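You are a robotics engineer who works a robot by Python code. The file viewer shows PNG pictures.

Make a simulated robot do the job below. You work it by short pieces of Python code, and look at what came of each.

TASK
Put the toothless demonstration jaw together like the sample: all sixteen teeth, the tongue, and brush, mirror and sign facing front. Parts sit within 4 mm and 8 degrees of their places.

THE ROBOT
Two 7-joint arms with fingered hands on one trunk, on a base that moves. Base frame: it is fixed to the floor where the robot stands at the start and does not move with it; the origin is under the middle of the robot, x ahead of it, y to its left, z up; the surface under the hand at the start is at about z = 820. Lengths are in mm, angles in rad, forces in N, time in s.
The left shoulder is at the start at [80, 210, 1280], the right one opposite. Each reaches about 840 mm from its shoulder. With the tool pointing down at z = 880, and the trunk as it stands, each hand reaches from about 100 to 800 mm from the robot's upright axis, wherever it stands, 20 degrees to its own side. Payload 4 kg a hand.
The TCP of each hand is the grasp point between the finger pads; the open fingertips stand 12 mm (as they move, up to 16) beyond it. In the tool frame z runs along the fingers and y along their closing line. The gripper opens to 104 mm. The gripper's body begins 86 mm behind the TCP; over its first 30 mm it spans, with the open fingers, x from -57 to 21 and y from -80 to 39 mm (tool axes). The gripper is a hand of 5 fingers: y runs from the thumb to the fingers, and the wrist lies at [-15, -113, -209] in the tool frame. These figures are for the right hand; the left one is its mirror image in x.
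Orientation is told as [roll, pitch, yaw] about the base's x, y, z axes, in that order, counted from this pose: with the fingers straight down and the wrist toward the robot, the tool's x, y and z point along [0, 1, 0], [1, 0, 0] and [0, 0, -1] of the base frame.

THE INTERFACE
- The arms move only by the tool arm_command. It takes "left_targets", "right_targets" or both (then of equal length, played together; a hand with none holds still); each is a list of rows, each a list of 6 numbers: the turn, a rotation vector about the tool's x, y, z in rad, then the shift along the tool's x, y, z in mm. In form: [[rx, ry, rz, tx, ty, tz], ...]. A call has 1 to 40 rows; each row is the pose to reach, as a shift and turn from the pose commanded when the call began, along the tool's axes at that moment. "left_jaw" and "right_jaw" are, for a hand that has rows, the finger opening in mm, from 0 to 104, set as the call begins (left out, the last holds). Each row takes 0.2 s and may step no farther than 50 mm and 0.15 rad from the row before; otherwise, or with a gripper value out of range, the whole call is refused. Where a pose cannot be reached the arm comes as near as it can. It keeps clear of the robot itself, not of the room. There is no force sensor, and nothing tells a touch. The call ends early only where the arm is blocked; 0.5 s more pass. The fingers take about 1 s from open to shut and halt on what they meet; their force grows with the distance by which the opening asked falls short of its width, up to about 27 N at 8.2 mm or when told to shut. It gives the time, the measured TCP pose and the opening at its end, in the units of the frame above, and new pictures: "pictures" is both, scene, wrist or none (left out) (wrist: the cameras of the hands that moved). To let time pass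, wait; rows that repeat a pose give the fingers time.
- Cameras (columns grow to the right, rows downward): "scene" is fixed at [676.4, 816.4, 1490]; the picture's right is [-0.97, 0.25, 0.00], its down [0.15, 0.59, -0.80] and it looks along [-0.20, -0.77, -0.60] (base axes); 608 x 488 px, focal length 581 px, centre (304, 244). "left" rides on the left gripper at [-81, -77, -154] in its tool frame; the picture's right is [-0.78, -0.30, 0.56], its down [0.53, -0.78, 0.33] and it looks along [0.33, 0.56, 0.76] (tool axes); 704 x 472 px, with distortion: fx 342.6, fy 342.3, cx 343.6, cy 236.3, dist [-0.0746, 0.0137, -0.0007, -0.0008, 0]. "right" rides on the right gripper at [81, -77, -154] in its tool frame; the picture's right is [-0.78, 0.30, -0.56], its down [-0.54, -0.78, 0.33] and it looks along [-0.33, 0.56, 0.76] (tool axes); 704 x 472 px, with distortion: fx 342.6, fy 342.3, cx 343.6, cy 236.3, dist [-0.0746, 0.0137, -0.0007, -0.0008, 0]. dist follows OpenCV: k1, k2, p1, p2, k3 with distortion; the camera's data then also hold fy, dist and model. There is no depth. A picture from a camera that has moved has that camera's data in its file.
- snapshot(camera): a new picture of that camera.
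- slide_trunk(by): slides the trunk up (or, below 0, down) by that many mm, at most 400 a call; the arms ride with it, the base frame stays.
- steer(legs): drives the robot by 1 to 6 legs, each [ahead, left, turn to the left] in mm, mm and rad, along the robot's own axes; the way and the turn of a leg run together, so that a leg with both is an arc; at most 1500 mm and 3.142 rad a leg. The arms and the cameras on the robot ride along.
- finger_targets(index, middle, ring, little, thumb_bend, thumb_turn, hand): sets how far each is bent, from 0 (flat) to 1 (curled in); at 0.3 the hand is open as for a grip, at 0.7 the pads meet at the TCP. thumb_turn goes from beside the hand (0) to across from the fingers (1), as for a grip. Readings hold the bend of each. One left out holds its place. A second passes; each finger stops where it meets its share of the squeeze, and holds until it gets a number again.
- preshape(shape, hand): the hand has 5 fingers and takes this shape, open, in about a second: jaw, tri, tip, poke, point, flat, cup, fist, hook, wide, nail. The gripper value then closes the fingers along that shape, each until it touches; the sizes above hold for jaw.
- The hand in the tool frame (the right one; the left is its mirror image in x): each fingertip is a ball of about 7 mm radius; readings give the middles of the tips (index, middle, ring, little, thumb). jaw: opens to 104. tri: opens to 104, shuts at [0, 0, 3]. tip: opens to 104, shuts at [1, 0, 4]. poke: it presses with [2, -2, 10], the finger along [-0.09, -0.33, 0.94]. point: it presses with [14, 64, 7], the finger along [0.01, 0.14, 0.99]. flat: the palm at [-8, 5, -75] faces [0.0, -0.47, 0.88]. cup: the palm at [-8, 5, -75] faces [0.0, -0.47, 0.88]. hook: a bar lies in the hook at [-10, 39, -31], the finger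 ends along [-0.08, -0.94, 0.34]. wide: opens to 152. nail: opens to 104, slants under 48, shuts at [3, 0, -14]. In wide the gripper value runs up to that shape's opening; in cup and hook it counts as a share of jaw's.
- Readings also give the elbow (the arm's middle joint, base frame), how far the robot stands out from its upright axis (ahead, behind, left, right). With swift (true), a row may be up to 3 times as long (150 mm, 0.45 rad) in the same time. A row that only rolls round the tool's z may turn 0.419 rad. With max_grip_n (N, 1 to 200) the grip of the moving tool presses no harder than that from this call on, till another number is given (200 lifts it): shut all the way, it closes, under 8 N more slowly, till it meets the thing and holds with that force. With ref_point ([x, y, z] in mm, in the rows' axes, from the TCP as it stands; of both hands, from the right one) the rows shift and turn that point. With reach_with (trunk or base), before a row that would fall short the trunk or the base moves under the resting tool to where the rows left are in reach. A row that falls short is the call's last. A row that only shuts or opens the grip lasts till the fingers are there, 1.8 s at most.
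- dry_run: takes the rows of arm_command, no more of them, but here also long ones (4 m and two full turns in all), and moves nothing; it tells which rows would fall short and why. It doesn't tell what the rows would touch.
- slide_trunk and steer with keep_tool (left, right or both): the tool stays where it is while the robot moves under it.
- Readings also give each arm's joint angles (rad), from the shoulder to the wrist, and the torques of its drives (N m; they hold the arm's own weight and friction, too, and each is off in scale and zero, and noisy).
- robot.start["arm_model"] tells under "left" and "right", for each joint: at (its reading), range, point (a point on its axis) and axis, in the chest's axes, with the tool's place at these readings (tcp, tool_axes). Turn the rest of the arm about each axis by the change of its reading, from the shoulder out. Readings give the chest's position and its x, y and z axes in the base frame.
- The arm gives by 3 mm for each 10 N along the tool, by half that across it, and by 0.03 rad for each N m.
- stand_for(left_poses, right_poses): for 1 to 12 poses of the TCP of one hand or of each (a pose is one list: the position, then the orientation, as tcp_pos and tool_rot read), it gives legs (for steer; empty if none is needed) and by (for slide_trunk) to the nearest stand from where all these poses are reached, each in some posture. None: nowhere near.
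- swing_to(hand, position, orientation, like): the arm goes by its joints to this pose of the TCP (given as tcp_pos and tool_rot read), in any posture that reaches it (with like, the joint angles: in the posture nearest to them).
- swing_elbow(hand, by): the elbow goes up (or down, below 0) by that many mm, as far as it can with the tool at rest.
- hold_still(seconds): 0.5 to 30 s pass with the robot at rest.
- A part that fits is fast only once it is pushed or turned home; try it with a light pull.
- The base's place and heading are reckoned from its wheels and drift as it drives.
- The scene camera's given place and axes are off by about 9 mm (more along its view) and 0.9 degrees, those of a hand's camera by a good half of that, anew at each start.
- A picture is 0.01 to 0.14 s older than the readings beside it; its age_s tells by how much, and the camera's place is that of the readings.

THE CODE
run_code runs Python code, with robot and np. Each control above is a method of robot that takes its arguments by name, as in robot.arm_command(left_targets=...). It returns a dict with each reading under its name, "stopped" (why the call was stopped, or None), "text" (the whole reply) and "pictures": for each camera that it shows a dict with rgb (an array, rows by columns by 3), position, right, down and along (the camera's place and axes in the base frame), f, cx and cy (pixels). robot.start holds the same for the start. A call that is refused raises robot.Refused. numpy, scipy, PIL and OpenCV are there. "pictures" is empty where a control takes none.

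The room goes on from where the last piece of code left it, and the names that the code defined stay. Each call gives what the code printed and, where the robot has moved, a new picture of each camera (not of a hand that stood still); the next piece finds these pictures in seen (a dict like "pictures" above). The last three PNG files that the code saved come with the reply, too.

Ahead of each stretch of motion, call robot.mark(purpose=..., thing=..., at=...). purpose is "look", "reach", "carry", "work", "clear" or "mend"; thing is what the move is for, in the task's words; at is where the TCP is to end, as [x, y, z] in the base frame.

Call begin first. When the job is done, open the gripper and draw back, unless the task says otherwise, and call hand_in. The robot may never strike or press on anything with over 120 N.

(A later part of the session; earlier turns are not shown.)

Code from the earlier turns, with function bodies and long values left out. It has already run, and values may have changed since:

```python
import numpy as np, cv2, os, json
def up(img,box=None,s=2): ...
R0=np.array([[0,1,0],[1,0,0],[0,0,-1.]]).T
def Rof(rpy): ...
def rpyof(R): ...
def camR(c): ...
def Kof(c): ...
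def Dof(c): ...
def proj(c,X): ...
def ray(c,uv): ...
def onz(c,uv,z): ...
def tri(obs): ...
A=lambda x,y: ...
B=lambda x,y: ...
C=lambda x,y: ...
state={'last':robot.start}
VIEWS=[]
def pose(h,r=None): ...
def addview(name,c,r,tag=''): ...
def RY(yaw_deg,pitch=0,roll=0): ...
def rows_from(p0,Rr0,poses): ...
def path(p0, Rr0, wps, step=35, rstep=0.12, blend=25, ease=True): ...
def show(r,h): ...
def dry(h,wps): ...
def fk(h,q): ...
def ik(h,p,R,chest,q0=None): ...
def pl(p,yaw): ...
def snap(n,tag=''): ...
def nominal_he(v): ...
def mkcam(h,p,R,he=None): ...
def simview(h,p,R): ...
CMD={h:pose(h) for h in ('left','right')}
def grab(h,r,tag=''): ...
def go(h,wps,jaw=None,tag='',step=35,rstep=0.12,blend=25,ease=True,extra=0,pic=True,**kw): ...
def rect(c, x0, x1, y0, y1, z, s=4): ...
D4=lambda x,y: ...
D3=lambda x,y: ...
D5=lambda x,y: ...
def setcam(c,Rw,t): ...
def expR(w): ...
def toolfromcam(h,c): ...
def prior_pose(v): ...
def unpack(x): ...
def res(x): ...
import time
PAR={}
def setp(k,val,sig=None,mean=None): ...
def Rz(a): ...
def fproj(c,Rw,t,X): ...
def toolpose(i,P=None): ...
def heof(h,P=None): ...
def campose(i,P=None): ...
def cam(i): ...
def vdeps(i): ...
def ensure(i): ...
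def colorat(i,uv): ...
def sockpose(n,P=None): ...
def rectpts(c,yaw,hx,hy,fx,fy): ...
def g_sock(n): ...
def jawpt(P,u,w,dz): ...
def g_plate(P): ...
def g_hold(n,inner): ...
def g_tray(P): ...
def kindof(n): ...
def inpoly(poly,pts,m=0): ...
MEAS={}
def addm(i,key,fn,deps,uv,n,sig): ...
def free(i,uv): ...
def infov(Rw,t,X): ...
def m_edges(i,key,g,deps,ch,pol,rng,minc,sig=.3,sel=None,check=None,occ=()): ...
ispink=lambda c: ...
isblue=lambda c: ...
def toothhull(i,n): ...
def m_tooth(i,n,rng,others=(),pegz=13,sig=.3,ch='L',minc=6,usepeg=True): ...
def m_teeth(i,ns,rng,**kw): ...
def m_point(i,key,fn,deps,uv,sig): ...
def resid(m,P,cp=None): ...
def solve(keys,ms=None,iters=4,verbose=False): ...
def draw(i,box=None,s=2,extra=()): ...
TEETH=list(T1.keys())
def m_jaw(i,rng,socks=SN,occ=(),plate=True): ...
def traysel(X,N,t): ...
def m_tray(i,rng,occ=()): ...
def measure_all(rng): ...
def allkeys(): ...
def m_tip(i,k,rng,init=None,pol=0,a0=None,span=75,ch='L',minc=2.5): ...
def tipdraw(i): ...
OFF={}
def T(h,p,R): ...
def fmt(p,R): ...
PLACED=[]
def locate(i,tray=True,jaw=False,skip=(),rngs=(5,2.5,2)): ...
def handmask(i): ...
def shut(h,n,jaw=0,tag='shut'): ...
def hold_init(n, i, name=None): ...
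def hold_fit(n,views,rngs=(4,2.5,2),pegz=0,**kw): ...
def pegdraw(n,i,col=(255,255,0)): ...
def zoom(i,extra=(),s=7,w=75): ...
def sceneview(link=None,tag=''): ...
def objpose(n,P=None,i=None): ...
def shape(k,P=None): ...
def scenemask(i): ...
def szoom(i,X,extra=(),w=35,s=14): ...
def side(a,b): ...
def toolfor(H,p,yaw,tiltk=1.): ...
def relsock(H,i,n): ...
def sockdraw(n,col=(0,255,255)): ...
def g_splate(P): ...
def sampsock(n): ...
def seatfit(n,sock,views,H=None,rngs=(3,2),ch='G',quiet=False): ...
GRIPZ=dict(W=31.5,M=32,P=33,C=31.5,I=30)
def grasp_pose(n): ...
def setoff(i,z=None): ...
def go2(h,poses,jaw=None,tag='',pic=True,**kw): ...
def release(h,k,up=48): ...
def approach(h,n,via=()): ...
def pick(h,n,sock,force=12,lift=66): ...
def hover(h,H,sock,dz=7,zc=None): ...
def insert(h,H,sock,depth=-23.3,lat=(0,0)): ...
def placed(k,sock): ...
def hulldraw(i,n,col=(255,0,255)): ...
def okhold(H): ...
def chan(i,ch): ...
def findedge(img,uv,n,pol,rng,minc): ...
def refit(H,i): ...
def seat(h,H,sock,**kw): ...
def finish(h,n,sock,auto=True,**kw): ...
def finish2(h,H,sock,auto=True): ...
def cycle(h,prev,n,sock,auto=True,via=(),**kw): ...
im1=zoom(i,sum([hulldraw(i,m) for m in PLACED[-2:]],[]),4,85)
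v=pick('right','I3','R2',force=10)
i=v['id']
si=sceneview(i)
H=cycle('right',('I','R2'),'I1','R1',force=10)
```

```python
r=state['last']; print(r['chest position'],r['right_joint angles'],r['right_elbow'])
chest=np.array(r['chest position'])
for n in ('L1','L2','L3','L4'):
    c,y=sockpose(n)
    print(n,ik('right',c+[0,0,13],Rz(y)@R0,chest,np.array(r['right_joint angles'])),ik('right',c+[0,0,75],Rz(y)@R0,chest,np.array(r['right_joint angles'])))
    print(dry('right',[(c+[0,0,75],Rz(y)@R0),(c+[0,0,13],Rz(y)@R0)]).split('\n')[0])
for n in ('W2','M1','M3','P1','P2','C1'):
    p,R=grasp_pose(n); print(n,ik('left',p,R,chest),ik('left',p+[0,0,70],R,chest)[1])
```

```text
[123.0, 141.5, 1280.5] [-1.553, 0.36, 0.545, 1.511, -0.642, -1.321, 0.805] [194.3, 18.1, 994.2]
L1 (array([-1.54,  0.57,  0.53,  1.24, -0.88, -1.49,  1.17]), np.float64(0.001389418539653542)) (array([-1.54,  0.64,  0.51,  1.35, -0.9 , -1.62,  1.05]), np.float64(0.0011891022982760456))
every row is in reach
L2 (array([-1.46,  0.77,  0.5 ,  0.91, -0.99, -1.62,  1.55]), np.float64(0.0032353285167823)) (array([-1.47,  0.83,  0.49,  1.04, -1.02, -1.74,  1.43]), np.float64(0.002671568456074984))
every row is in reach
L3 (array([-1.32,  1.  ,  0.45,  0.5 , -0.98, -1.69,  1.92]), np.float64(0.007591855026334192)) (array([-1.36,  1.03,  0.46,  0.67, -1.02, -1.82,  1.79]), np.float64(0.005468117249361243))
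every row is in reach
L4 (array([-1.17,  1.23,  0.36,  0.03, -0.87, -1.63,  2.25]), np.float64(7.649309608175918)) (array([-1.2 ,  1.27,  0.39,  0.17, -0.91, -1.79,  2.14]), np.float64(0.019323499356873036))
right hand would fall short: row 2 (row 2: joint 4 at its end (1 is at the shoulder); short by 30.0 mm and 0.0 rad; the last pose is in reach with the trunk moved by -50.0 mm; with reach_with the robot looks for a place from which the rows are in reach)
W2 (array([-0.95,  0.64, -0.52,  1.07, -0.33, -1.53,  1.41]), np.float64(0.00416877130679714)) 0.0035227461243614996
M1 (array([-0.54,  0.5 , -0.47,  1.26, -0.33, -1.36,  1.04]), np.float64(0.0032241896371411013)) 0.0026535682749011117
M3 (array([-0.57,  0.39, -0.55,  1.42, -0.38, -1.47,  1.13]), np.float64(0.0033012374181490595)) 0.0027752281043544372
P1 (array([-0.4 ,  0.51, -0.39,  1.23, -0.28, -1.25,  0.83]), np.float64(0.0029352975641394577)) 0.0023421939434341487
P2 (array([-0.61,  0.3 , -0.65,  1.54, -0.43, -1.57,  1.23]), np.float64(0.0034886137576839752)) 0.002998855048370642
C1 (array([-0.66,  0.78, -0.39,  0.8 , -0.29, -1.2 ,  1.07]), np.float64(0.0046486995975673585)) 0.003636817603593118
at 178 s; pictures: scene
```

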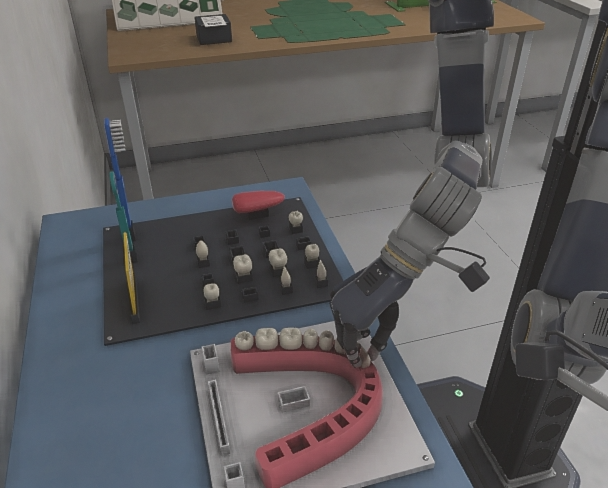

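```python
print(state['last']['left_elbow'])
H=cycle('right',('I','R1'),'I4','L1',force=10)
```

```text
[280.7, 430.7, 1004.2]
t 181.0 right pos [465.6, 303.3, 925.0] rot [ 1.83 -1.2  11.29] gap 30.7 stopped None
   rows 7 meas-cmd [-0.32 -0.39  0.36] [0.28 0.34 0.22]
view 60 tool [464.79 303.3  926.35] rpy [ 1.6  -1.24 11.23] N 212 med 0.11 sd [0.05 0.05 0.08] true-cmd [-1.14 -0.38  1.71] d [-1.07  0.19  0.37 -2.87 -1.45  0.51]
t 183.3 right pos [459.7, 85.1, 894.0] rot [-0.06 -0.11  1.09] gap 30.7 stopped None
   rows 9 meas-cmd [-2.05  0.25  1.36] [ 0.21  0.12 -0.11]
view 61 tool [459.03  84.97 894.52] rpy [ 0.04 -0.19  1.03] N 119 med 0.13 sd [0.05 0.06 0.11] true-cmd [-2.72  0.12  1.88] d [-0.05 -0.82  0.14  1.11 -0.59 -0.37]
t 185.0 right pos [461.3, 84.2, 860.3] rot [-0.23 -0.11  1.6 ] gap 30.7 stopped None
   rows 5 meas-cmd [-1.74  0.29  1.7 ] [ 0.08 -0.08  0.19]
t 186.7 right pos [462.4, 83.8, 858.0] rot [-0.23 -0.11  1.6 ] gap 12.3 stopped None
   tips [0.7, 10.4, 3.7] [0.2, -13.3, 2.1]
   view 62
view 62 tool [461.81  84.22 860.07] rpy [-0.18 -0.07  1.52] N 89 med 0.12 sd [0.06 0.06 0.15] true-cmd [-1.23  0.31  1.47] d [-0.77  0.56  1.42  0.75  1.16 -0.75]
   before [ -1.24  -0.04 -35.77]
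t 188.3 right pos [461.6, 83.5, 924.5] rot [-0.23 -0.11  1.66] gap 12.5 stopped None
   rows 5 meas-cmd [-1.44 -0.41 -0.1 ] [ 0.08 -0.08  0.25]
view 63 tool [462.03  82.58 924.91] rpy [-0.12 -0.11  1.6 ] N 114 med 0.09 sd [0.07 0.08 0.13] true-cmd [-1.01 -1.33  0.31] d [-0.12 -0.88  0.13  1.71  0.29  0.09]
@I4 foot [ -2.83   0.25 -35.82] yaw,tiltx,tilty [ 1.99 -1.07  4.17] sd [0.31 0.27 0.57] [1.21 1.1  2.02] N 16 med 0.06
   tips [ 0.7 10.4  3.7] [  0.2 -13.3   2.1] gap 12.5
t 192.6 right pos [463.3, 323.1, 908.4] rot [  1.03  -4.18 -11.  ] gap 10.6 stopped None
   rows 14 meas-cmd [-0.26 -0.88 -0.09] [0.07 0.08 0.06]
view 64 tool [462.01 323.04 909.33] rpy [  0.98  -4.19 -11.  ] N 216 med 0.14 sd [0.04 0.04 0.08] true-cmd [-1.55 -0.95  0.84] d [-0.91  0.38 -0.53 -0.57 -0.88 -0.12]
  peg foot vs socket (across, along, up) [ 0.65 -0.38  7.84] tilt/yaw [-0.09 -0.02  0.15]
@I4 foot [ -2.09   1.59 -35.75] yaw,tiltx,tilty [-0.29  0.56  3.47] sd [0.17 0.16 0.38] [1.01 0.22 0.27] N 26 med 0.09
   change [0.73 1.34 0.06] [-2.28  1.63 -0.7 ]
  peg foot vs socket (across, along, up) [1.37 0.82 7.98] tilt/yaw [ 1.53 -0.75 -2.08]
t 194.5 right pos [460.8, 324.7, 879.8] rot [-0.34 -3.55 -9.05] gap 10.6 stopped None
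   rows 8 meas-cmd [-1.88  0.56  1.7 ] [ 0.22 -0.04 -0.17]
view 65 tool [461.69 324.18 879.89] rpy [-0.47 -3.46 -9.05] N 203 med 0.14 sd [0.03 0.03 0.06] true-cmd [-0.99  0.04  1.79] d [ 0.26 -0.37  0.46 -1.14  1.7  -0.32]
  peg foot vs socket (across, along, up) [  0.39   1.11 -21.51] tilt/yaw [ 0.09  0.01 -0.23]
   tips [ 0.7 10.4  3.7] [  0.5 -13.4   3.1] gap 10.6
at 195 s; pictures: scene, right, a.png, b.png, c.png
```

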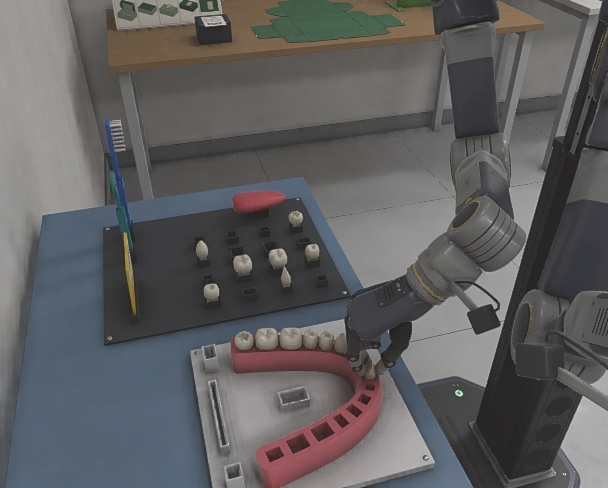

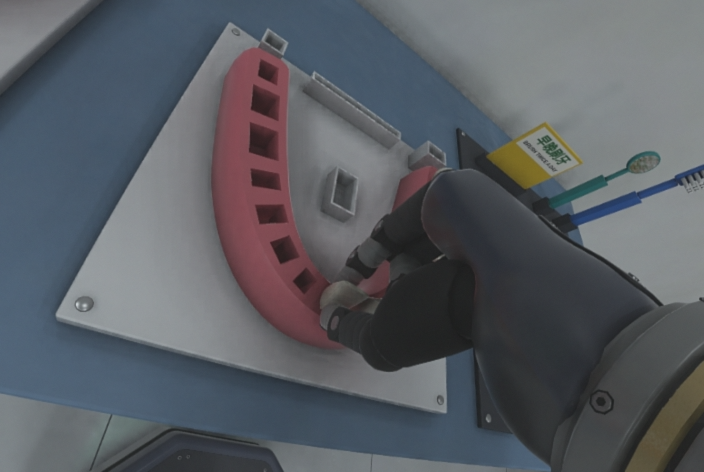

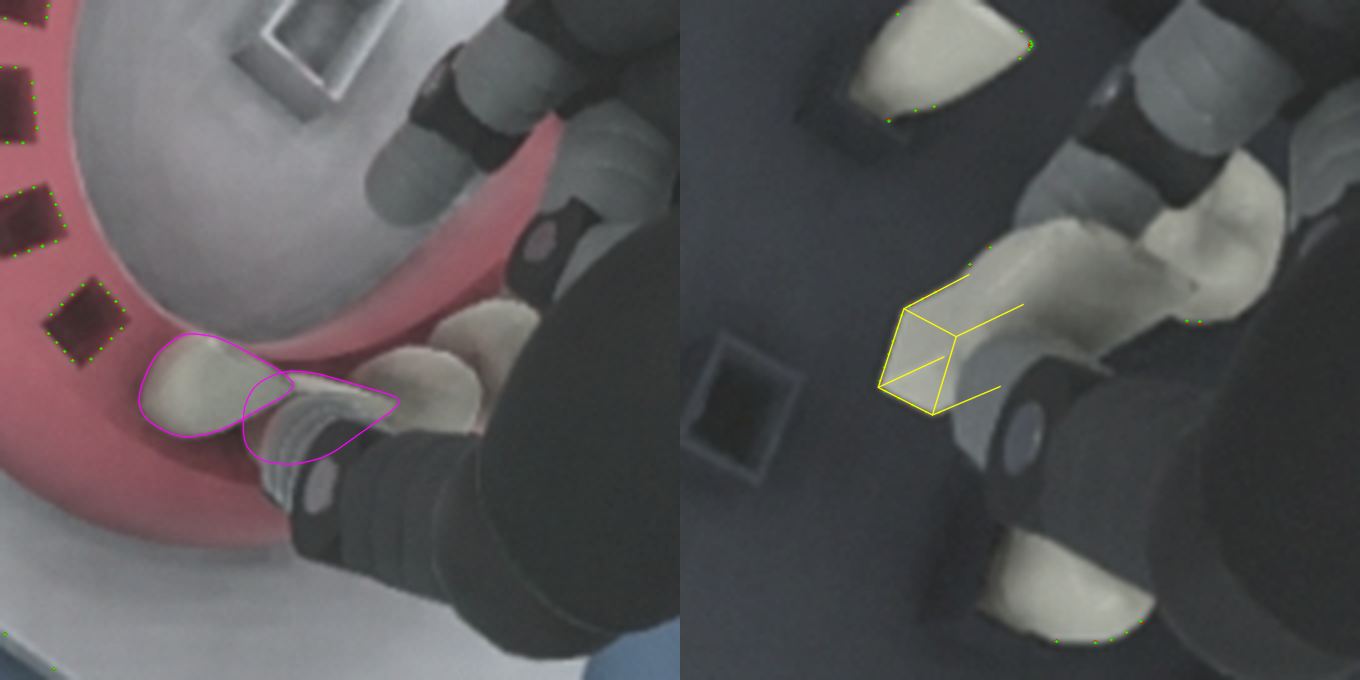

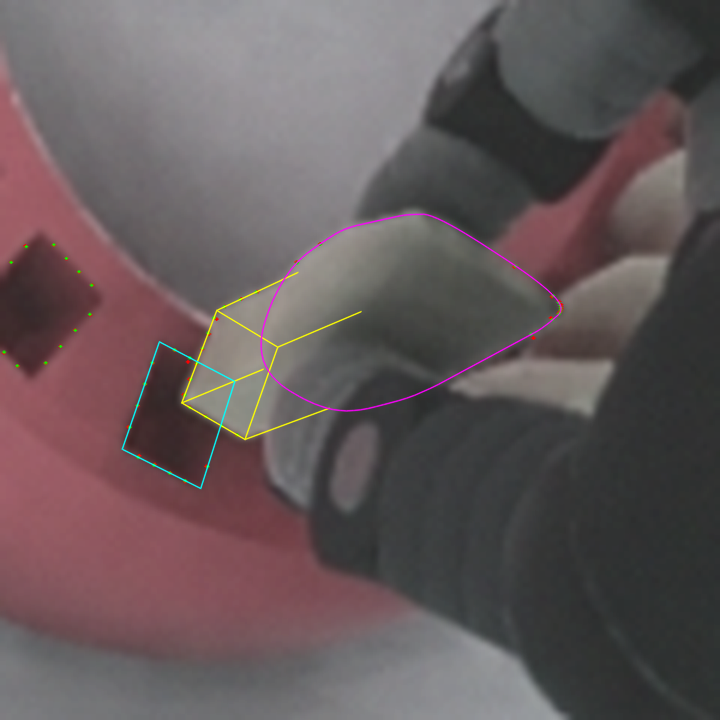

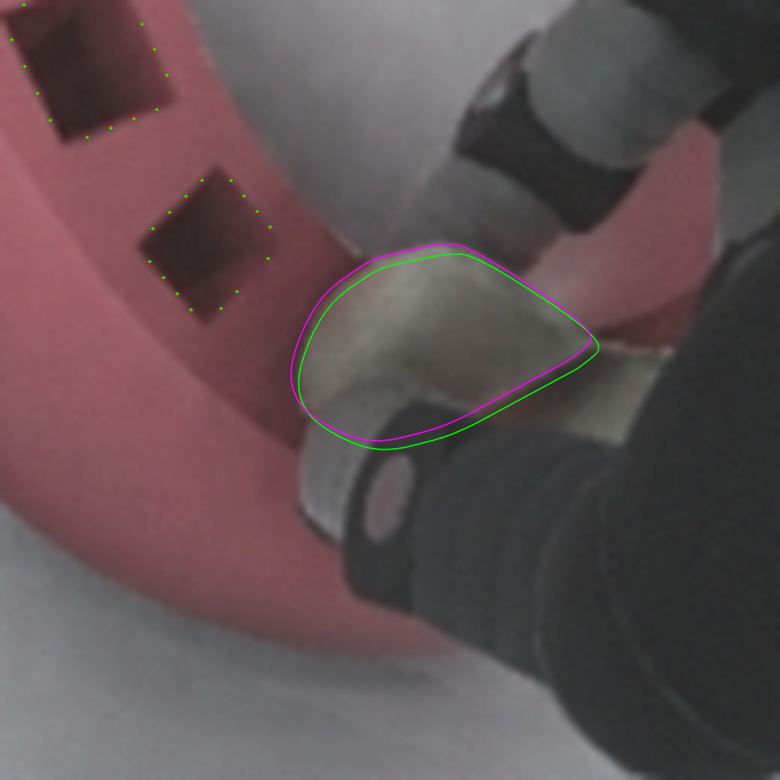

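```python
H=cycle('right',('I','L1'),'I2','L2',force=10)
```

```text
t 197.2 right pos [461.0, 324.6, 927.1] rot [-0.29 -3.67 -8.94] gap 30.0 stopped None
   rows 7 meas-cmd [-1.68  0.46  1.  ] [ 0.26 -0.16 -0.05]
view 66 tool [461.02 324.69 927.42] rpy [-0.4  -3.6  -9.04] N 202 med 0.13 sd [0.05 0.05 0.1 ] true-cmd [-1.65  0.54  1.32] d [-0.28  0.22  0.6  -1.93  1.08 -0.47]
t 199.6 right pos [524.0, 84.2, 892.8] rot [-0.11  0.17  1.49] gap 30.0 stopped None
   rows 10 meas-cmd [-0.99 -1.13  0.16] [0.18 0.21 0.07]
view 67 tool [523.71  83.67 893.62] rpy [-0.05  0.13  1.4 ] N 103 med 0.09 sd [0.05 0.06 0.09] true-cmd [-1.28 -1.66  0.98] d [ 0.04 -0.38  0.67  1.18 -0.32 -1.49]
t 201.4 right pos [521.6, 85.9, 859.7] rot [-0.23  0.11  1.43] gap 30.0 stopped None
   rows 5 meas-cmd [-1.95 -1.21  1.1 ] [0.02 0.28 0.18]
t 203.2 right pos [523.3, 87.7, 860.9] rot [-0.29  0.11  1.55] gap 9.2 stopped None
   tips [1.4, 9.3, 4.0] [0.2, -13.2, 2.9]
   view 68
view 68 tool [522.13  86.86 860.58] rpy [-0.2   0.14  1.33] N 83 med 0.14 sd [0.04 0.06 0.09] true-cmd [-1.42 -0.25  1.97] d [-0.86 -1.01 -0.1  -0.05  0.79 -2.59]
   before [  0.5   -1.29 -36.28]
t 204.7 right pos [521.6, 86.6, 927.1] rot [-0.23  0.11  1.49] gap 8.6 stopped None
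   rows 5 meas-cmd [-1.95 -0.51  2.5 ] [0.02 0.28 0.23]
view 69 tool [521.67  86.43 925.76] rpy [-0.27  0.1   1.38] N 89 med 0.10 sd [0.09 0.11 0.12] true-cmd [-1.88 -0.67  1.15] d [-0.24 -0.43 -1.01 -0.23  0.34 -1.11]
@I2 foot [  0.02  -0.91 -36.29] yaw,tiltx,tilty [ 3.65  0.31 -0.51] sd [0.25 0.22 0.56] [1.35 0.28 0.47] N 20 med 0.05
   tips [1.4 9.3 4. ] [  0.2 -13.2   2.9] gap 8.6
t 208.7 right pos [468.7, 346.5, 910.4] rot [ -0.4    0.69 -33.12] gap 11.3 stopped None
   rows 15 meas-cmd [-1.86  1.41  1.55] [0.04 0.28 0.18]
view 70 tool [469.2  345.96 910.17] rpy [ -0.43   0.67 -33.24] N 225 med 0.19 sd [0.04 0.04 0.08] true-cmd [-1.36  0.88  1.32] d [-0.17 -0.11  0.31 -0.85  0.53 -1.71]
  peg foot vs socket (across, along, up) [-0.83  1.62  8.32] tilt/yaw [-0.11  0.17 -0.  ]
@I2 foot [ -0.37  -0.25 -36.36] yaw,tiltx,tilty [ 3.76  0.22 -0.11] sd [0.19 0.17 0.38] [1.09 0.22 0.29] N 23 med 0.08
   change [-0.39  0.67 -0.07] [ 0.11 -0.1   0.4 ]
  peg foot vs socket (across, along, up) [-1.15  2.31  8.25] tilt/yaw [-0.18  0.58  0.11]
t 210.6 right pos [468.4, 342.3, 880.3] rot [ -0.23   0.23 -33.12] gap 11.7 stopped None
   rows 8 meas-cmd [-1.69 -0.28  1.67] [0.07 0.39 0.28]
view 71 tool [468.91 342.49 880.26] rpy [ -0.3    0.2  -33.23] N 211 med 0.19 sd [0.03 0.03 0.07] true-cmd [-1.18 -0.09  1.63] d [-0.15  0.1  -0.42 -1.61  0.4  -1.44]
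  peg foot vs socket (across, along, up) [  0.58  -0.79 -21.67] tilt/yaw [-0.07  0.1   0.11]
   tips [ 1.5 10.3  3.3] [  0.5 -12.6   2.7] gap 11.7
at 211 s; pictures: scene, right, a.png, b.png, c.png
```

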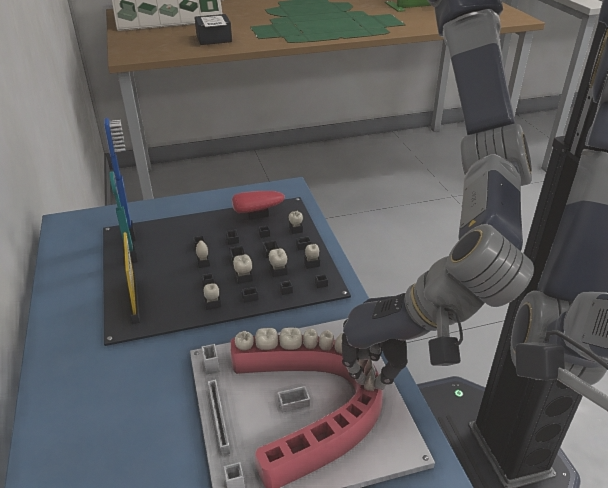

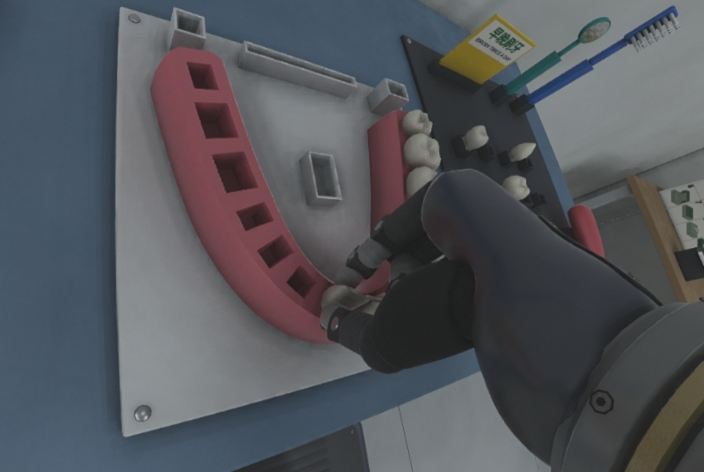

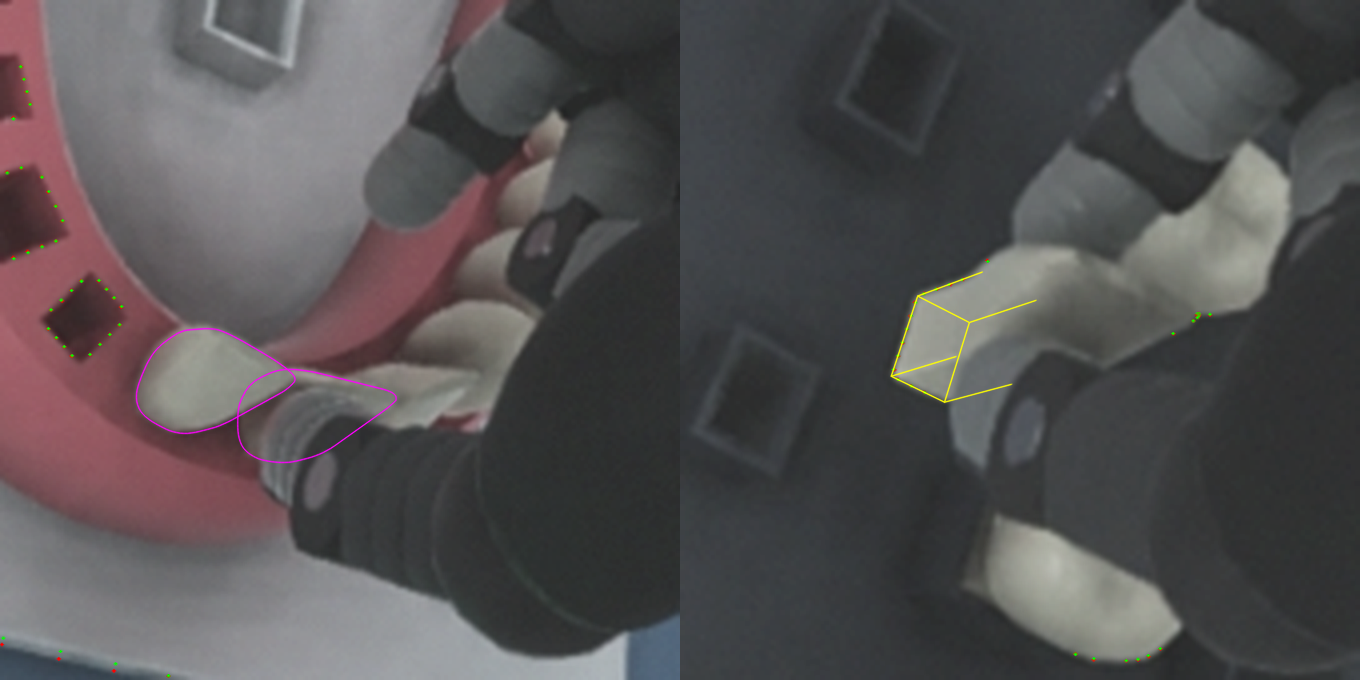

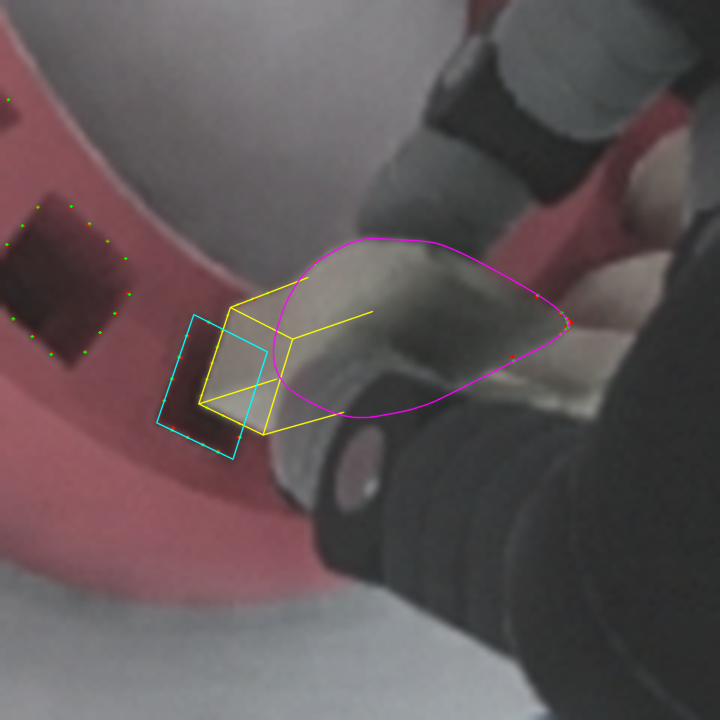

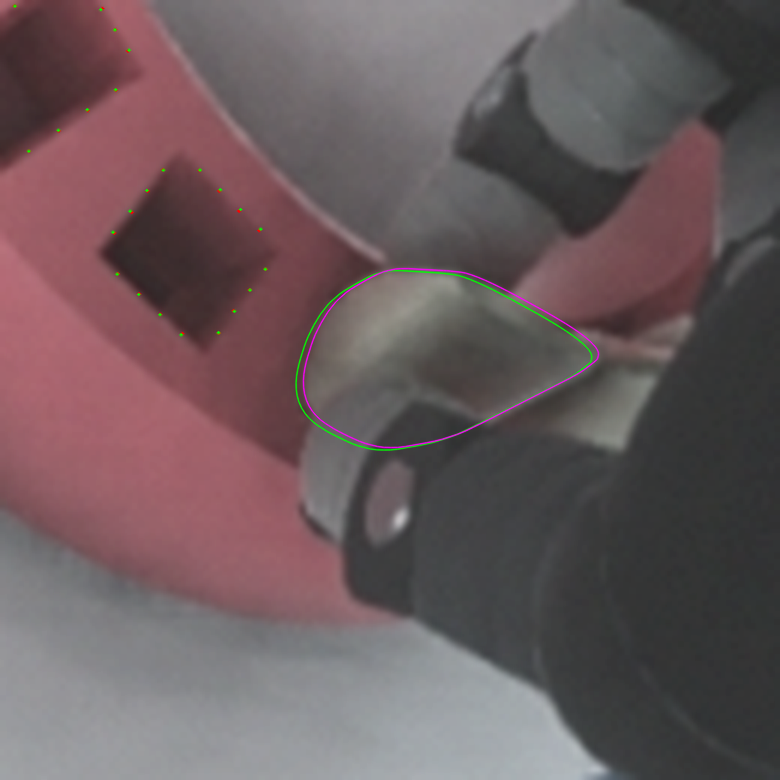

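```python
t0=time.time()
ms=[m for (j,k),m in MEAS.items() if not k.startswith('@') and k not in ('WR8',)]
keys=['he_left','he_right','base','scene','jaw','sock','ssize','jplate','tray','trayt','samp','tipr']+[k for k in PAR if k[0]=='v' or (k[0]=='t' and k[1].isdigit())]+['o_'+n for n in TEETH]
old={k:PAR[k].copy() for k in keys}
sd,med,N=solve(keys,ms,iters=1); print(med,N,time.time()-t0)
for k in ['he_left','he_right','scene','jaw','tray','jplate','o_W2','o_C1']: print(k,PAR[k],PAR[k]-old[k])
for m in PLACED:
    c,y=sockpose(m[1:]); PAR['o_'+m][:4]=[c[0],c[1],c[2]-21.5,y]
up(VIEWS[71]['c']['rgb'],(150,0,430,220),5).save('a.png')
up(VIEWS[50]['c']['rgb'],(220,0,640,190),3.5).save('b.png')
up(VIEWS[32]['c']['rgb'],None,2).save('c.png')
```

```text
0.11060213294040411 17033 18.06898260116577
he_left [ -5.35   2.81  -2.82  -8.29  -4.48 -13.2 ] [ 0.22 -0.07  0.08 -1.41 -0.41 -0.29]
he_right [ 1.93 -3.42 -2.88  3.29 -3.86  1.06] [ 0.14 -0.13  0.18 -0.21 -0.56  0.02]
scene [-2.52 -9.26 -8.7  -2.95 -5.12 -4.18] [-0.55  1.06  0.82  0.2  -1.51  0.61]
jaw [556.32 316.96 865.34   0.02] [ 0.61  0.52 -0.23  0.  ]
tray [624.26 -32.51 823.79   0.02 200.78 160.49] [ 0.98 -0.18 -0.52  0.    0.49  0.42]
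jplate [  0.   -34.91 135.22 135.28] [ 0.   -0.13  0.09  0.27]
o_W2 [464.71 -84.03   0.     0.01   0.     0.  ] [ 0.5  -0.22  0.   -0.01  0.    0.  ]
o_C1 [649.92 -23.75   0.     0.02   0.     0.  ] [ 0.93 -0.04  0.   -0.    0.    0.  ]
at 211 s; pictures: a.png, b.png, c.png
```

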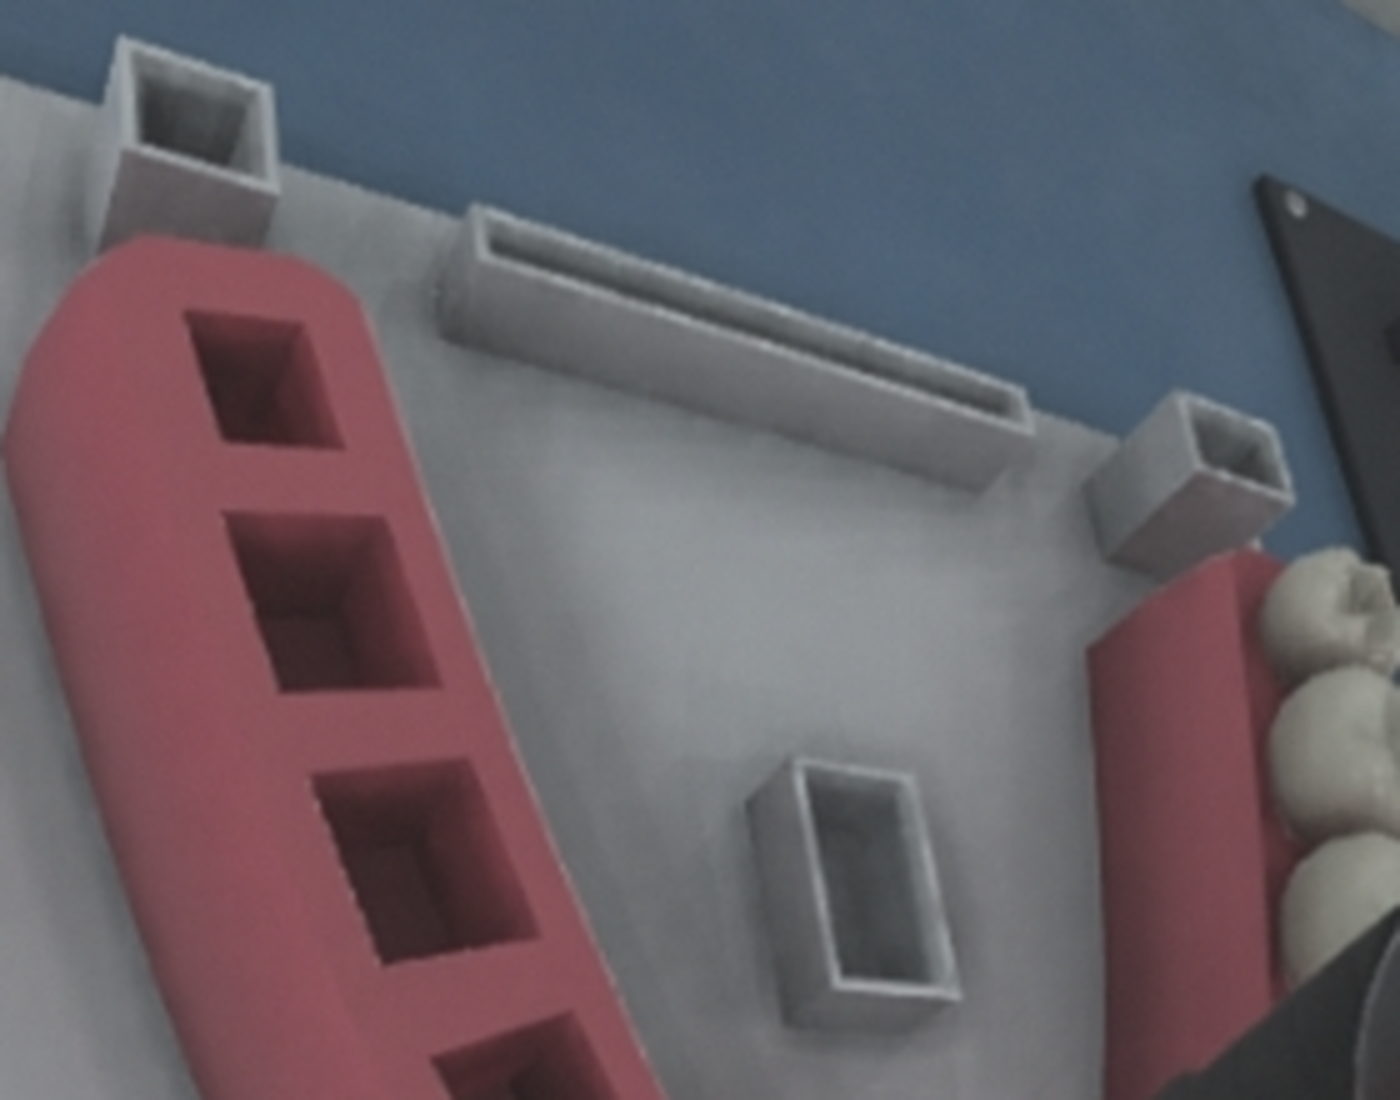

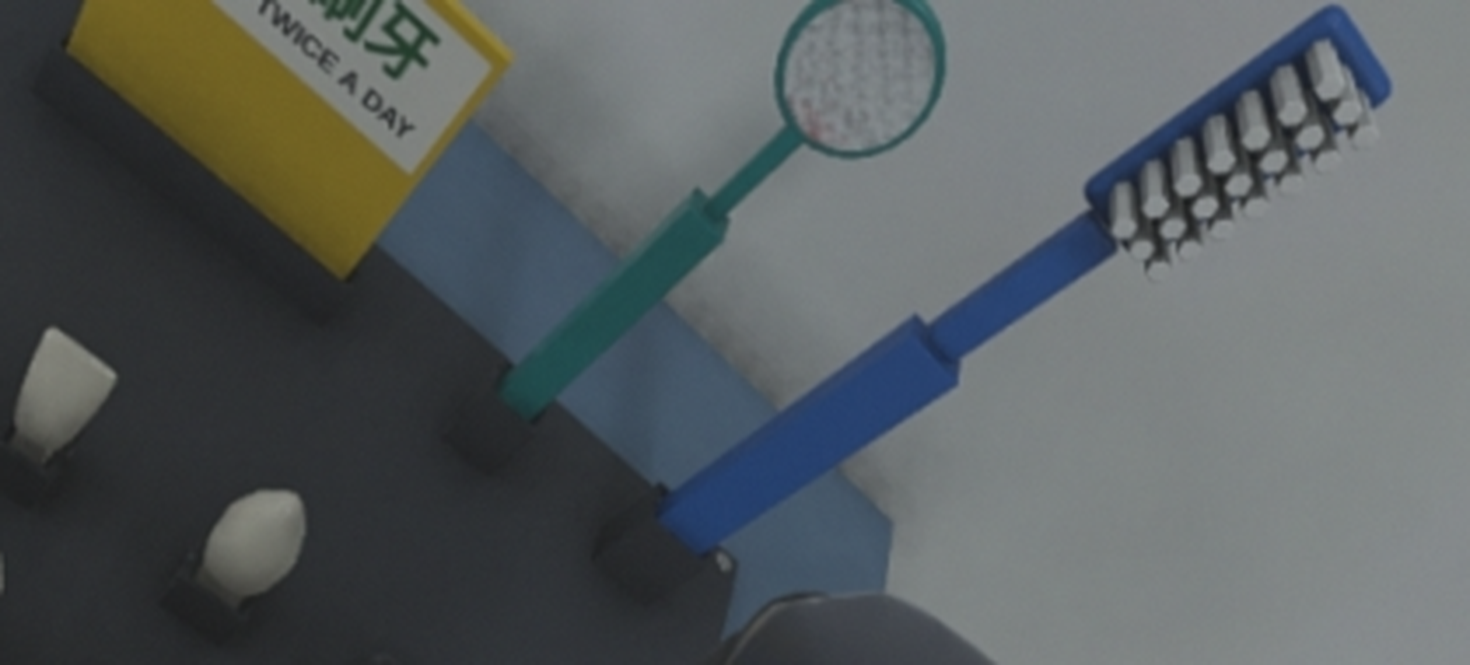

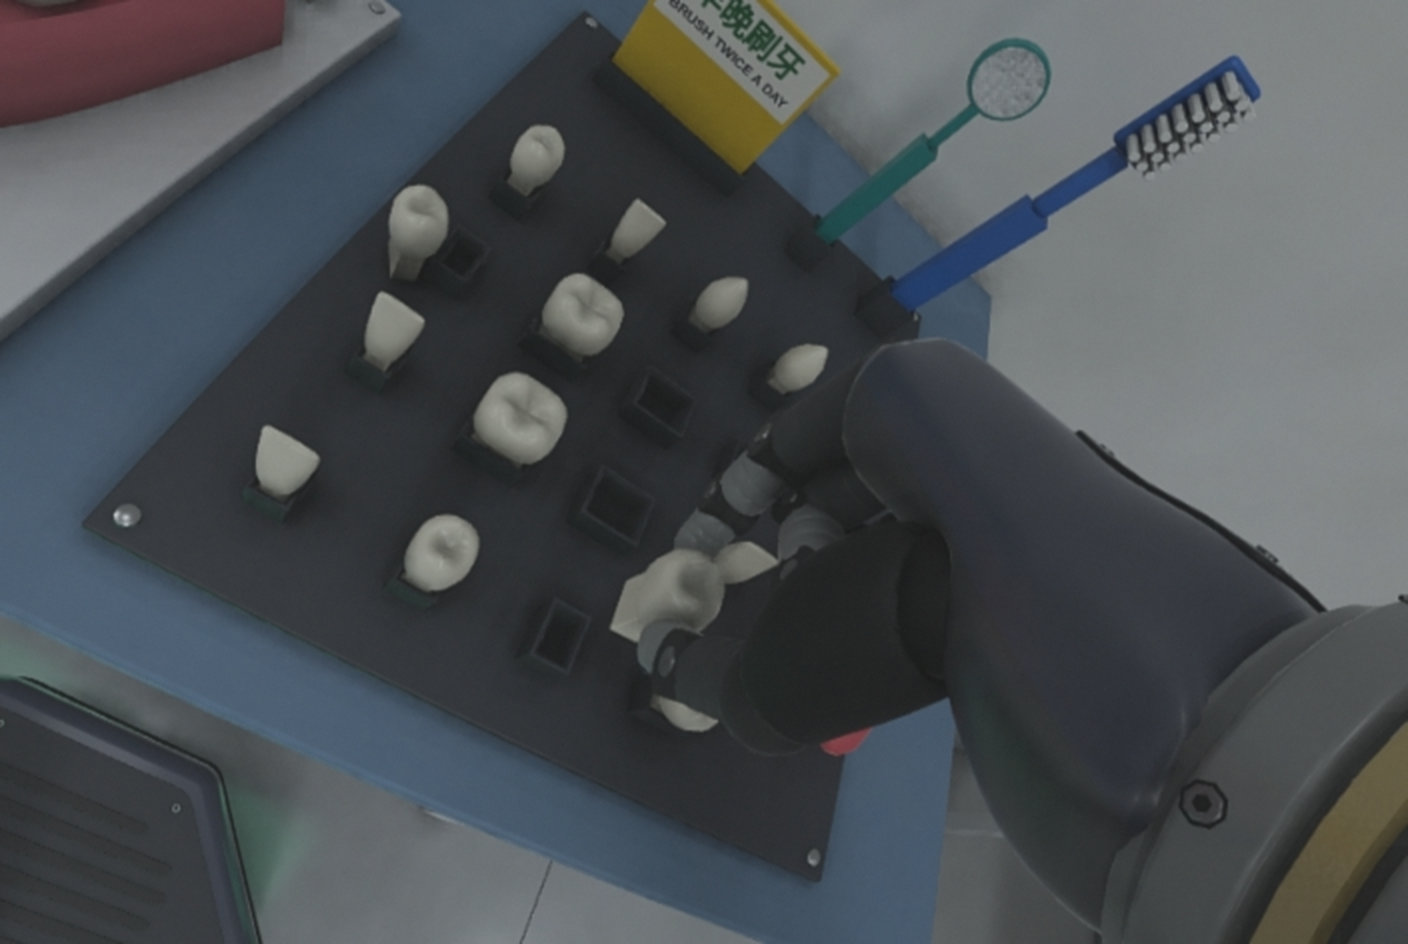

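```python
E71=lambda x,y:(150+x/5-.5,y/5-.5); E50=lambda x,y:(220+x/3.5-.5,y/3.5-.5)
HC=dict(mirror=([(120,37),(272,82),(279,194),(121,146)],[(124,533),(181,503),(207,560),(152,591)]),
 sign=([(474,204),(1024,388),(1034,434),(476,257)],[(278,462),(607,282),(632,316),(294,493)]),
 brush=([(1178,391),(1273,421),(1295,503),(1196,470)],[(698,218),(796,165),(841,217),(746,269)]),
 tongue=([(793,758),(912,770),(963,999),(833,988)],[(576,682),(656,643),(749,789),(664,825)]))
setp('wall',[2],.5)
j=PAR['jaw']
for n,(a,b) in HC.items():
    Q=np.array([Rz(-j[3])@(tri([(cam(71),E71(*p)),(cam(4),D4(*q))])[0]-j[:3]) for p,q in zip(a,b)])
    m=Q.mean(0); hw=np.abs(Q-m).mean(0); print(n,m,hw)
    setp('h_'+n,[m[0],m[1],m[2],hw[0]-2.2,hw[1]-2.2],2)
JV=[4,5,13,14,17,21,23,27,52,58,60,64,65,66,70,71]
for rng in (1.5,1.2):
    for i in JV:
        for n in HC:
            m_edges(i,'hi'+n,g_hold(n,True),['jaw','h_'+n],'L',1,rng,5)
            m_edges(i,'ho'+n,g_hold(n,False),['jaw','h_'+n,'wall'],'L',-1,rng,4)
    sd,med,N=solve(['h_'+n for n in HC]+['wall'],iters=2)
for n in HC: print(n,PAR['h_'+n],jawpt(PAR,*PAR['h_'+n][:3]))
print(PAR['wall'],med,N)
draw(71,(150,0,430,220),5).save('a.png')
print('brush handle top',tri([(cam(50),E50(940,348)),(cam(32),D5(1040,208)),(cam(7),D5(852,315)),(cam(8),D5(1058,208))]))
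print('brush head bottom',tri([(cam(50),E50(1105,228)),(cam(32),D5(1122,157)),(cam(7),D5(920,270)),(cam(8),D5(1188,128))]))
print('brush top',tri([(cam(50),E50(1362,48)),(cam(32),D5(1248,77)),(cam(7),D5(1039,192))]))
print('brush foot',tri([(cam(50),E50(682,525)),(cam(32),D5(902,296)),(cam(7),D5(740,390)),(cam(8),D5(870,325))]))
print('mirror handle top',tri([(cam(50),E50(714,207)),(cam(32),D5(931,146)),(cam(7),D5(735,246)),(cam(8),D5(900,112))]))
print('mirror foot',tri([(cam(50),E50(520,400)),(cam(32),D5(826,232)),(cam(7),D5(648,329)),(cam(8),D5(758,242))]))
print('mirror disc',tri([(cam(32),D5(1008,80)),(cam(7),D5(797,190)),(cam(1),B(920,222))]))
print('sign',tri([(cam(7),D5(449,36)),(cam(1),B(558,73)),(cam(2),C(764,252))]),tri([(cam(7),D5(623,176)),(cam(50),E50(514,57)),(cam(2),C(942,122))]))
print('sign bottom',tri([(cam(7),D5(555,270)),(cam(50),E50(345,281)),(cam(2),C(962,240))]))
```

```text
mirror [108.22  94.91  -8.24] [ 9.51 10.02  0.46]
sign [111.61   0.26 -15.73] [ 5.36 53.3   0.2 ]
brush [108.07 -95.12  -4.16] [ 8.68 13.19  0.91]
tongue [ 10.02  -0.32 -19.53] [19.24 11.18  0.41]
mirror [107.91  95.32  -8.16   7.95   7.89] [662.09 414.65 857.18]
sign [111.89   0.17 -16.28   3.48  51.51] [668.18 319.62 849.06]
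brush [108.23 -95.08  -4.52   7.42  11.46] [666.63 224.31 860.82]
tongue [  9.9    0.17 -19.26  17.39   9.34] [566.22 317.35 846.08]
[2.46] 0.20533138902819903 1688
brush handle top (array([ 772.5 , -138.64,  957.  ]), [array([ 0.2, -1. ]), array([-0.3,  0.6]), array([0.1, 0.1]), array([0. , 0.1])])
brush head bottom (array([ 764.16, -135.15, 1006.45]), [array([-0.8,  0.4]), array([ 0.2, -0.3]), array([0.3, 0.2]), array([ 0.4, -0.3])])
brush top (array([ 772.95, -139.9 , 1064.35]), [array([0.1, 0.5]), array([-0.1, -0.7]), array([0. , 0.3])])
brush foot (array([ 779.24, -140.52,  853.62]), [array([ 0.9, -0.2]), array([0.4, 0.2]), array([-0.4, -0.4]), array([-1.1,  0.5])])
mirror handle top (array([780.69, -70.42, 934.2 ]), [array([0.3, 1. ]), array([ 0.1, -1.2]), array([-0.1,  0.3]), array([-0.3,  0.2])])
mirror foot (array([772.5 , -68.97, 852.03]), [array([ 0.2, -0.6]), array([-0.2,  0.6]), array([-0.1,  0.1]), array([ 0.1, -0.1])])
mirror disc (array([775.51, -69.17, 985.52]), [array([0.3, 0.3]), array([-0.6, -0.2]), array([ 0.1, -0.1])])
sign (array([766.34,  95.37, 930.75]), [array([0.4, 0.1]), array([-0. , -0.2]), array([0.1, 0.3])]) (array([767.56,  -3.5 , 931.41]), [array([-0. ,  0.6]), array([-0.1, -0.4]), array([-0.1, -0.2])])
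sign bottom (array([773.1 ,  -4.21, 840.97]), [array([-0.6,  0.6]), array([-0.2, -0.1]), array([-0.1, -0.8])])
at 211 s; pictures: a.png
```

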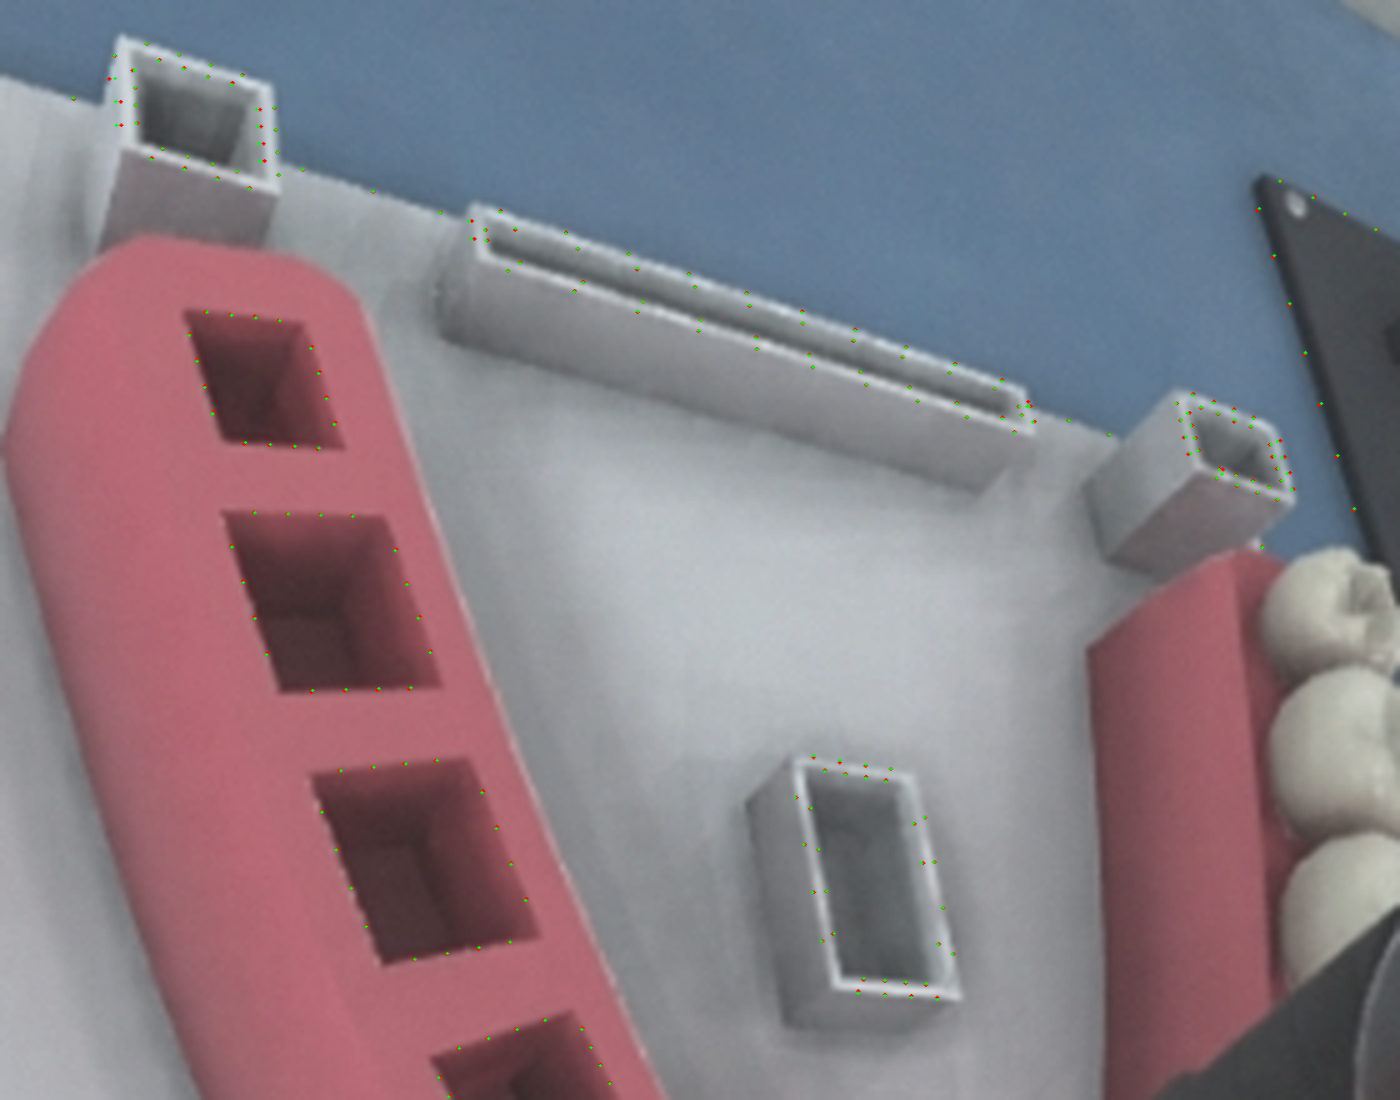

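```python
v=release('right','I'); placed('I','L2'); locate(v['id'],jaw=True); i=v['id']
zoom(i,sum([hulldraw(i,m) for m in PLACED[-2:]],[]),5,85).save('a.png')
p,R=toolpose(5); print('left off',p-VIEWS[5]['cmd'][0]); p,R=toolpose(6); print(p-VIEWS[6]['cmd'][0])
OFF['left']=(np.array([-.8,.5,0]),np.eye(3))
p,R=grasp_pose('W2'); pre=np.r_[p[:2],PAR['tray'][2]+PAR['sh_W'][0]+22]
pl_=path(*CMD['left'],[((470,330,985),RY(18)),T('left',np.r_[p[0],p[1]+15,925],R),T('left',pre,R)],blend=25)
pr_=path(*CMD['right'],[((475,230,960),RY(-18)),((440,-380,1010),RY(-5))],blend=25,step=38)
n=max(len(pl_),len(pr_)); print(len(pl_),len(pr_)); pr_+=[pr_[-1]]*(n-len(pr_))
print([round(float(a[0][1]-b[0][1])) for a,b in zip(pl_,pr_)])
r=robot.dry_run(left_targets=rows_from(*CMD['left'],pl_),right_targets=rows_from(*CMD['right'],pr_)); print(r['text'])
chest=np.array(state['last']['chest position'])
for h,p,y in [('left',(535,-150,865),-90),('left',(535,-150,935),-90),('left',(566,317,870),-90),('left',(566,317,945),-90),('right',(535,-150,865),90),('right',(535,-150,935),90),('right',(566,317,870),90),('right',(566,317,945),90),
  ('left',(770,45,920),0),('left',(777,-70,990),0),('right',(770,45,920),0),('right',(668,320,925),0),('right',(777,-70,990),0),('right',(662,415,995),0),('right',(662,415,1040),0),('right',(772,-140,1050),0),('right',(772,-140,1110),0),('right',(667,224,1057),0),('right',(667,224,1110),0)]:
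    q,e=ik(h,np.array(p),RY(y),chest); print(h,p,y,q,round(e,1))
```

```text
t 213.3 right pos [468.3, 342.0, 929.2] rot [ -0.23   0.23 -33.12] gap 31.3 stopped None
   rows 7 meas-cmd [-1.79 -0.58  2.57] [0.07 0.39 0.28]
view 72 tool [469.06 342.87 928.77] rpy [ -0.27   0.17 -33.19] N 212 med 0.13 sd [0.05 0.04 0.09] true-cmd [-1.03  0.29  2.14] d [ 0.23  1.04 -0.31 -1.48 -0.46 -0.22]
left off [-0.69 -0.19  2.06]
[-1.4   2.82  0.82]
26 22
[358, 358, 359, 361, 363, 365, 367, 370, 372, 374, 377, 379, 382, 384, 387, 390, 392, 395, 398, 401, 392, 369, 336, 310, 299, 295]
every row is in reach
left fingertips at the last pose, as now bent (base frame): [[522.0, -83.0, 884.0], [460.0, -75.0, 933.0], [456.0, -59.0, 941.0], [455.0, -48.0, 948.0], [404.0, -85.0, 883.0]]
right fingertips at the last pose, as now bent (base frame): [[460.0, -382.0, 1005.0], [434.0, -389.0, 1057.0], [430.0, -405.0, 1064.0], [428.0, -416.0, 1071.0], [418.0, -378.0, 1007.0]]
left (535, -150, 865) -90 [-0.79  0.9  -0.14  0.6   0.58 -1.02 -0.85] 0.0
left (535, -150, 935) -90 [-0.76  0.93 -0.19  0.78  0.57 -1.2  -0.73] 0.0
left (566, 317, 870) -90 [ 0.28  0.41 -0.1   1.37  0.71 -1.84 -1.58] 0.0
left (566, 317, 945) -90 [ 0.31  0.51 -0.14  1.51  0.79 -2.01 -1.41] 0.0
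right (535, -150, 865) 90 [ 0.55  0.44 -0.07  1.31  0.66 -2.01 -1.86] 0.0
right (535, -150, 935) 90 [ 0.93  0.6  -0.63  1.45  1.06 -2.01 -1.55] 0.0
right (566, 317, 870) 90 [-0.98  0.77  0.74  0.98  0.12 -1.37 -1.25] 0.0
right (566, 317, 945) 90 [-0.99  0.84  0.71  1.13  0.08 -1.56 -1.16] 0.0
left (770, 45, 920) 0 [-0.48  1.02 -0.29  0.59 -0.17 -1.08  0.74] 0.0
left (777, -70, 990) 0 [-0.71  1.41 -0.37  0.03 -0.13 -0.93  0.91] 16.3
right (770, 45, 920) 0 [-0.59  0.82  0.75  1.09 -0.48 -1.09 -0.07] 0.0
right (668, 320, 925) 0 [-1.01  0.93  0.49  0.81 -0.8  -1.16  0.72] 0.0
right (777, -70, 990) 0 [-0.38  0.93  0.79  1.2  -0.4  -1.29 -0.38] 0.0
right (662, 415, 995) 0 [-0.98  1.32  0.38  0.26 -0.9  -1.17  0.99] 0.0
right (662, 415, 1040) 0 [-0.99  1.37  0.39  0.32 -0.88 -1.26  0.93] 0.0
right (772, -140, 1050) 0 [-0.23  1.06  0.78  1.22 -0.4  -1.45 -0.53] 0.0
right (772, -140, 1110) 0 [-0.21  1.18  0.74  1.22 -0.46 -1.56 -0.52] 0.0
right (667, 224, 1057) 0 [-0.98  0.95  0.53  1.31 -0.72 -1.52  0.31] 0.0
right (667, 224, 1110) 0 [-0.96  1.07  0.49  1.3  -0.76 -1.62  0.26] 0.0
at 215 s; pictures: scene, right, a.png
```

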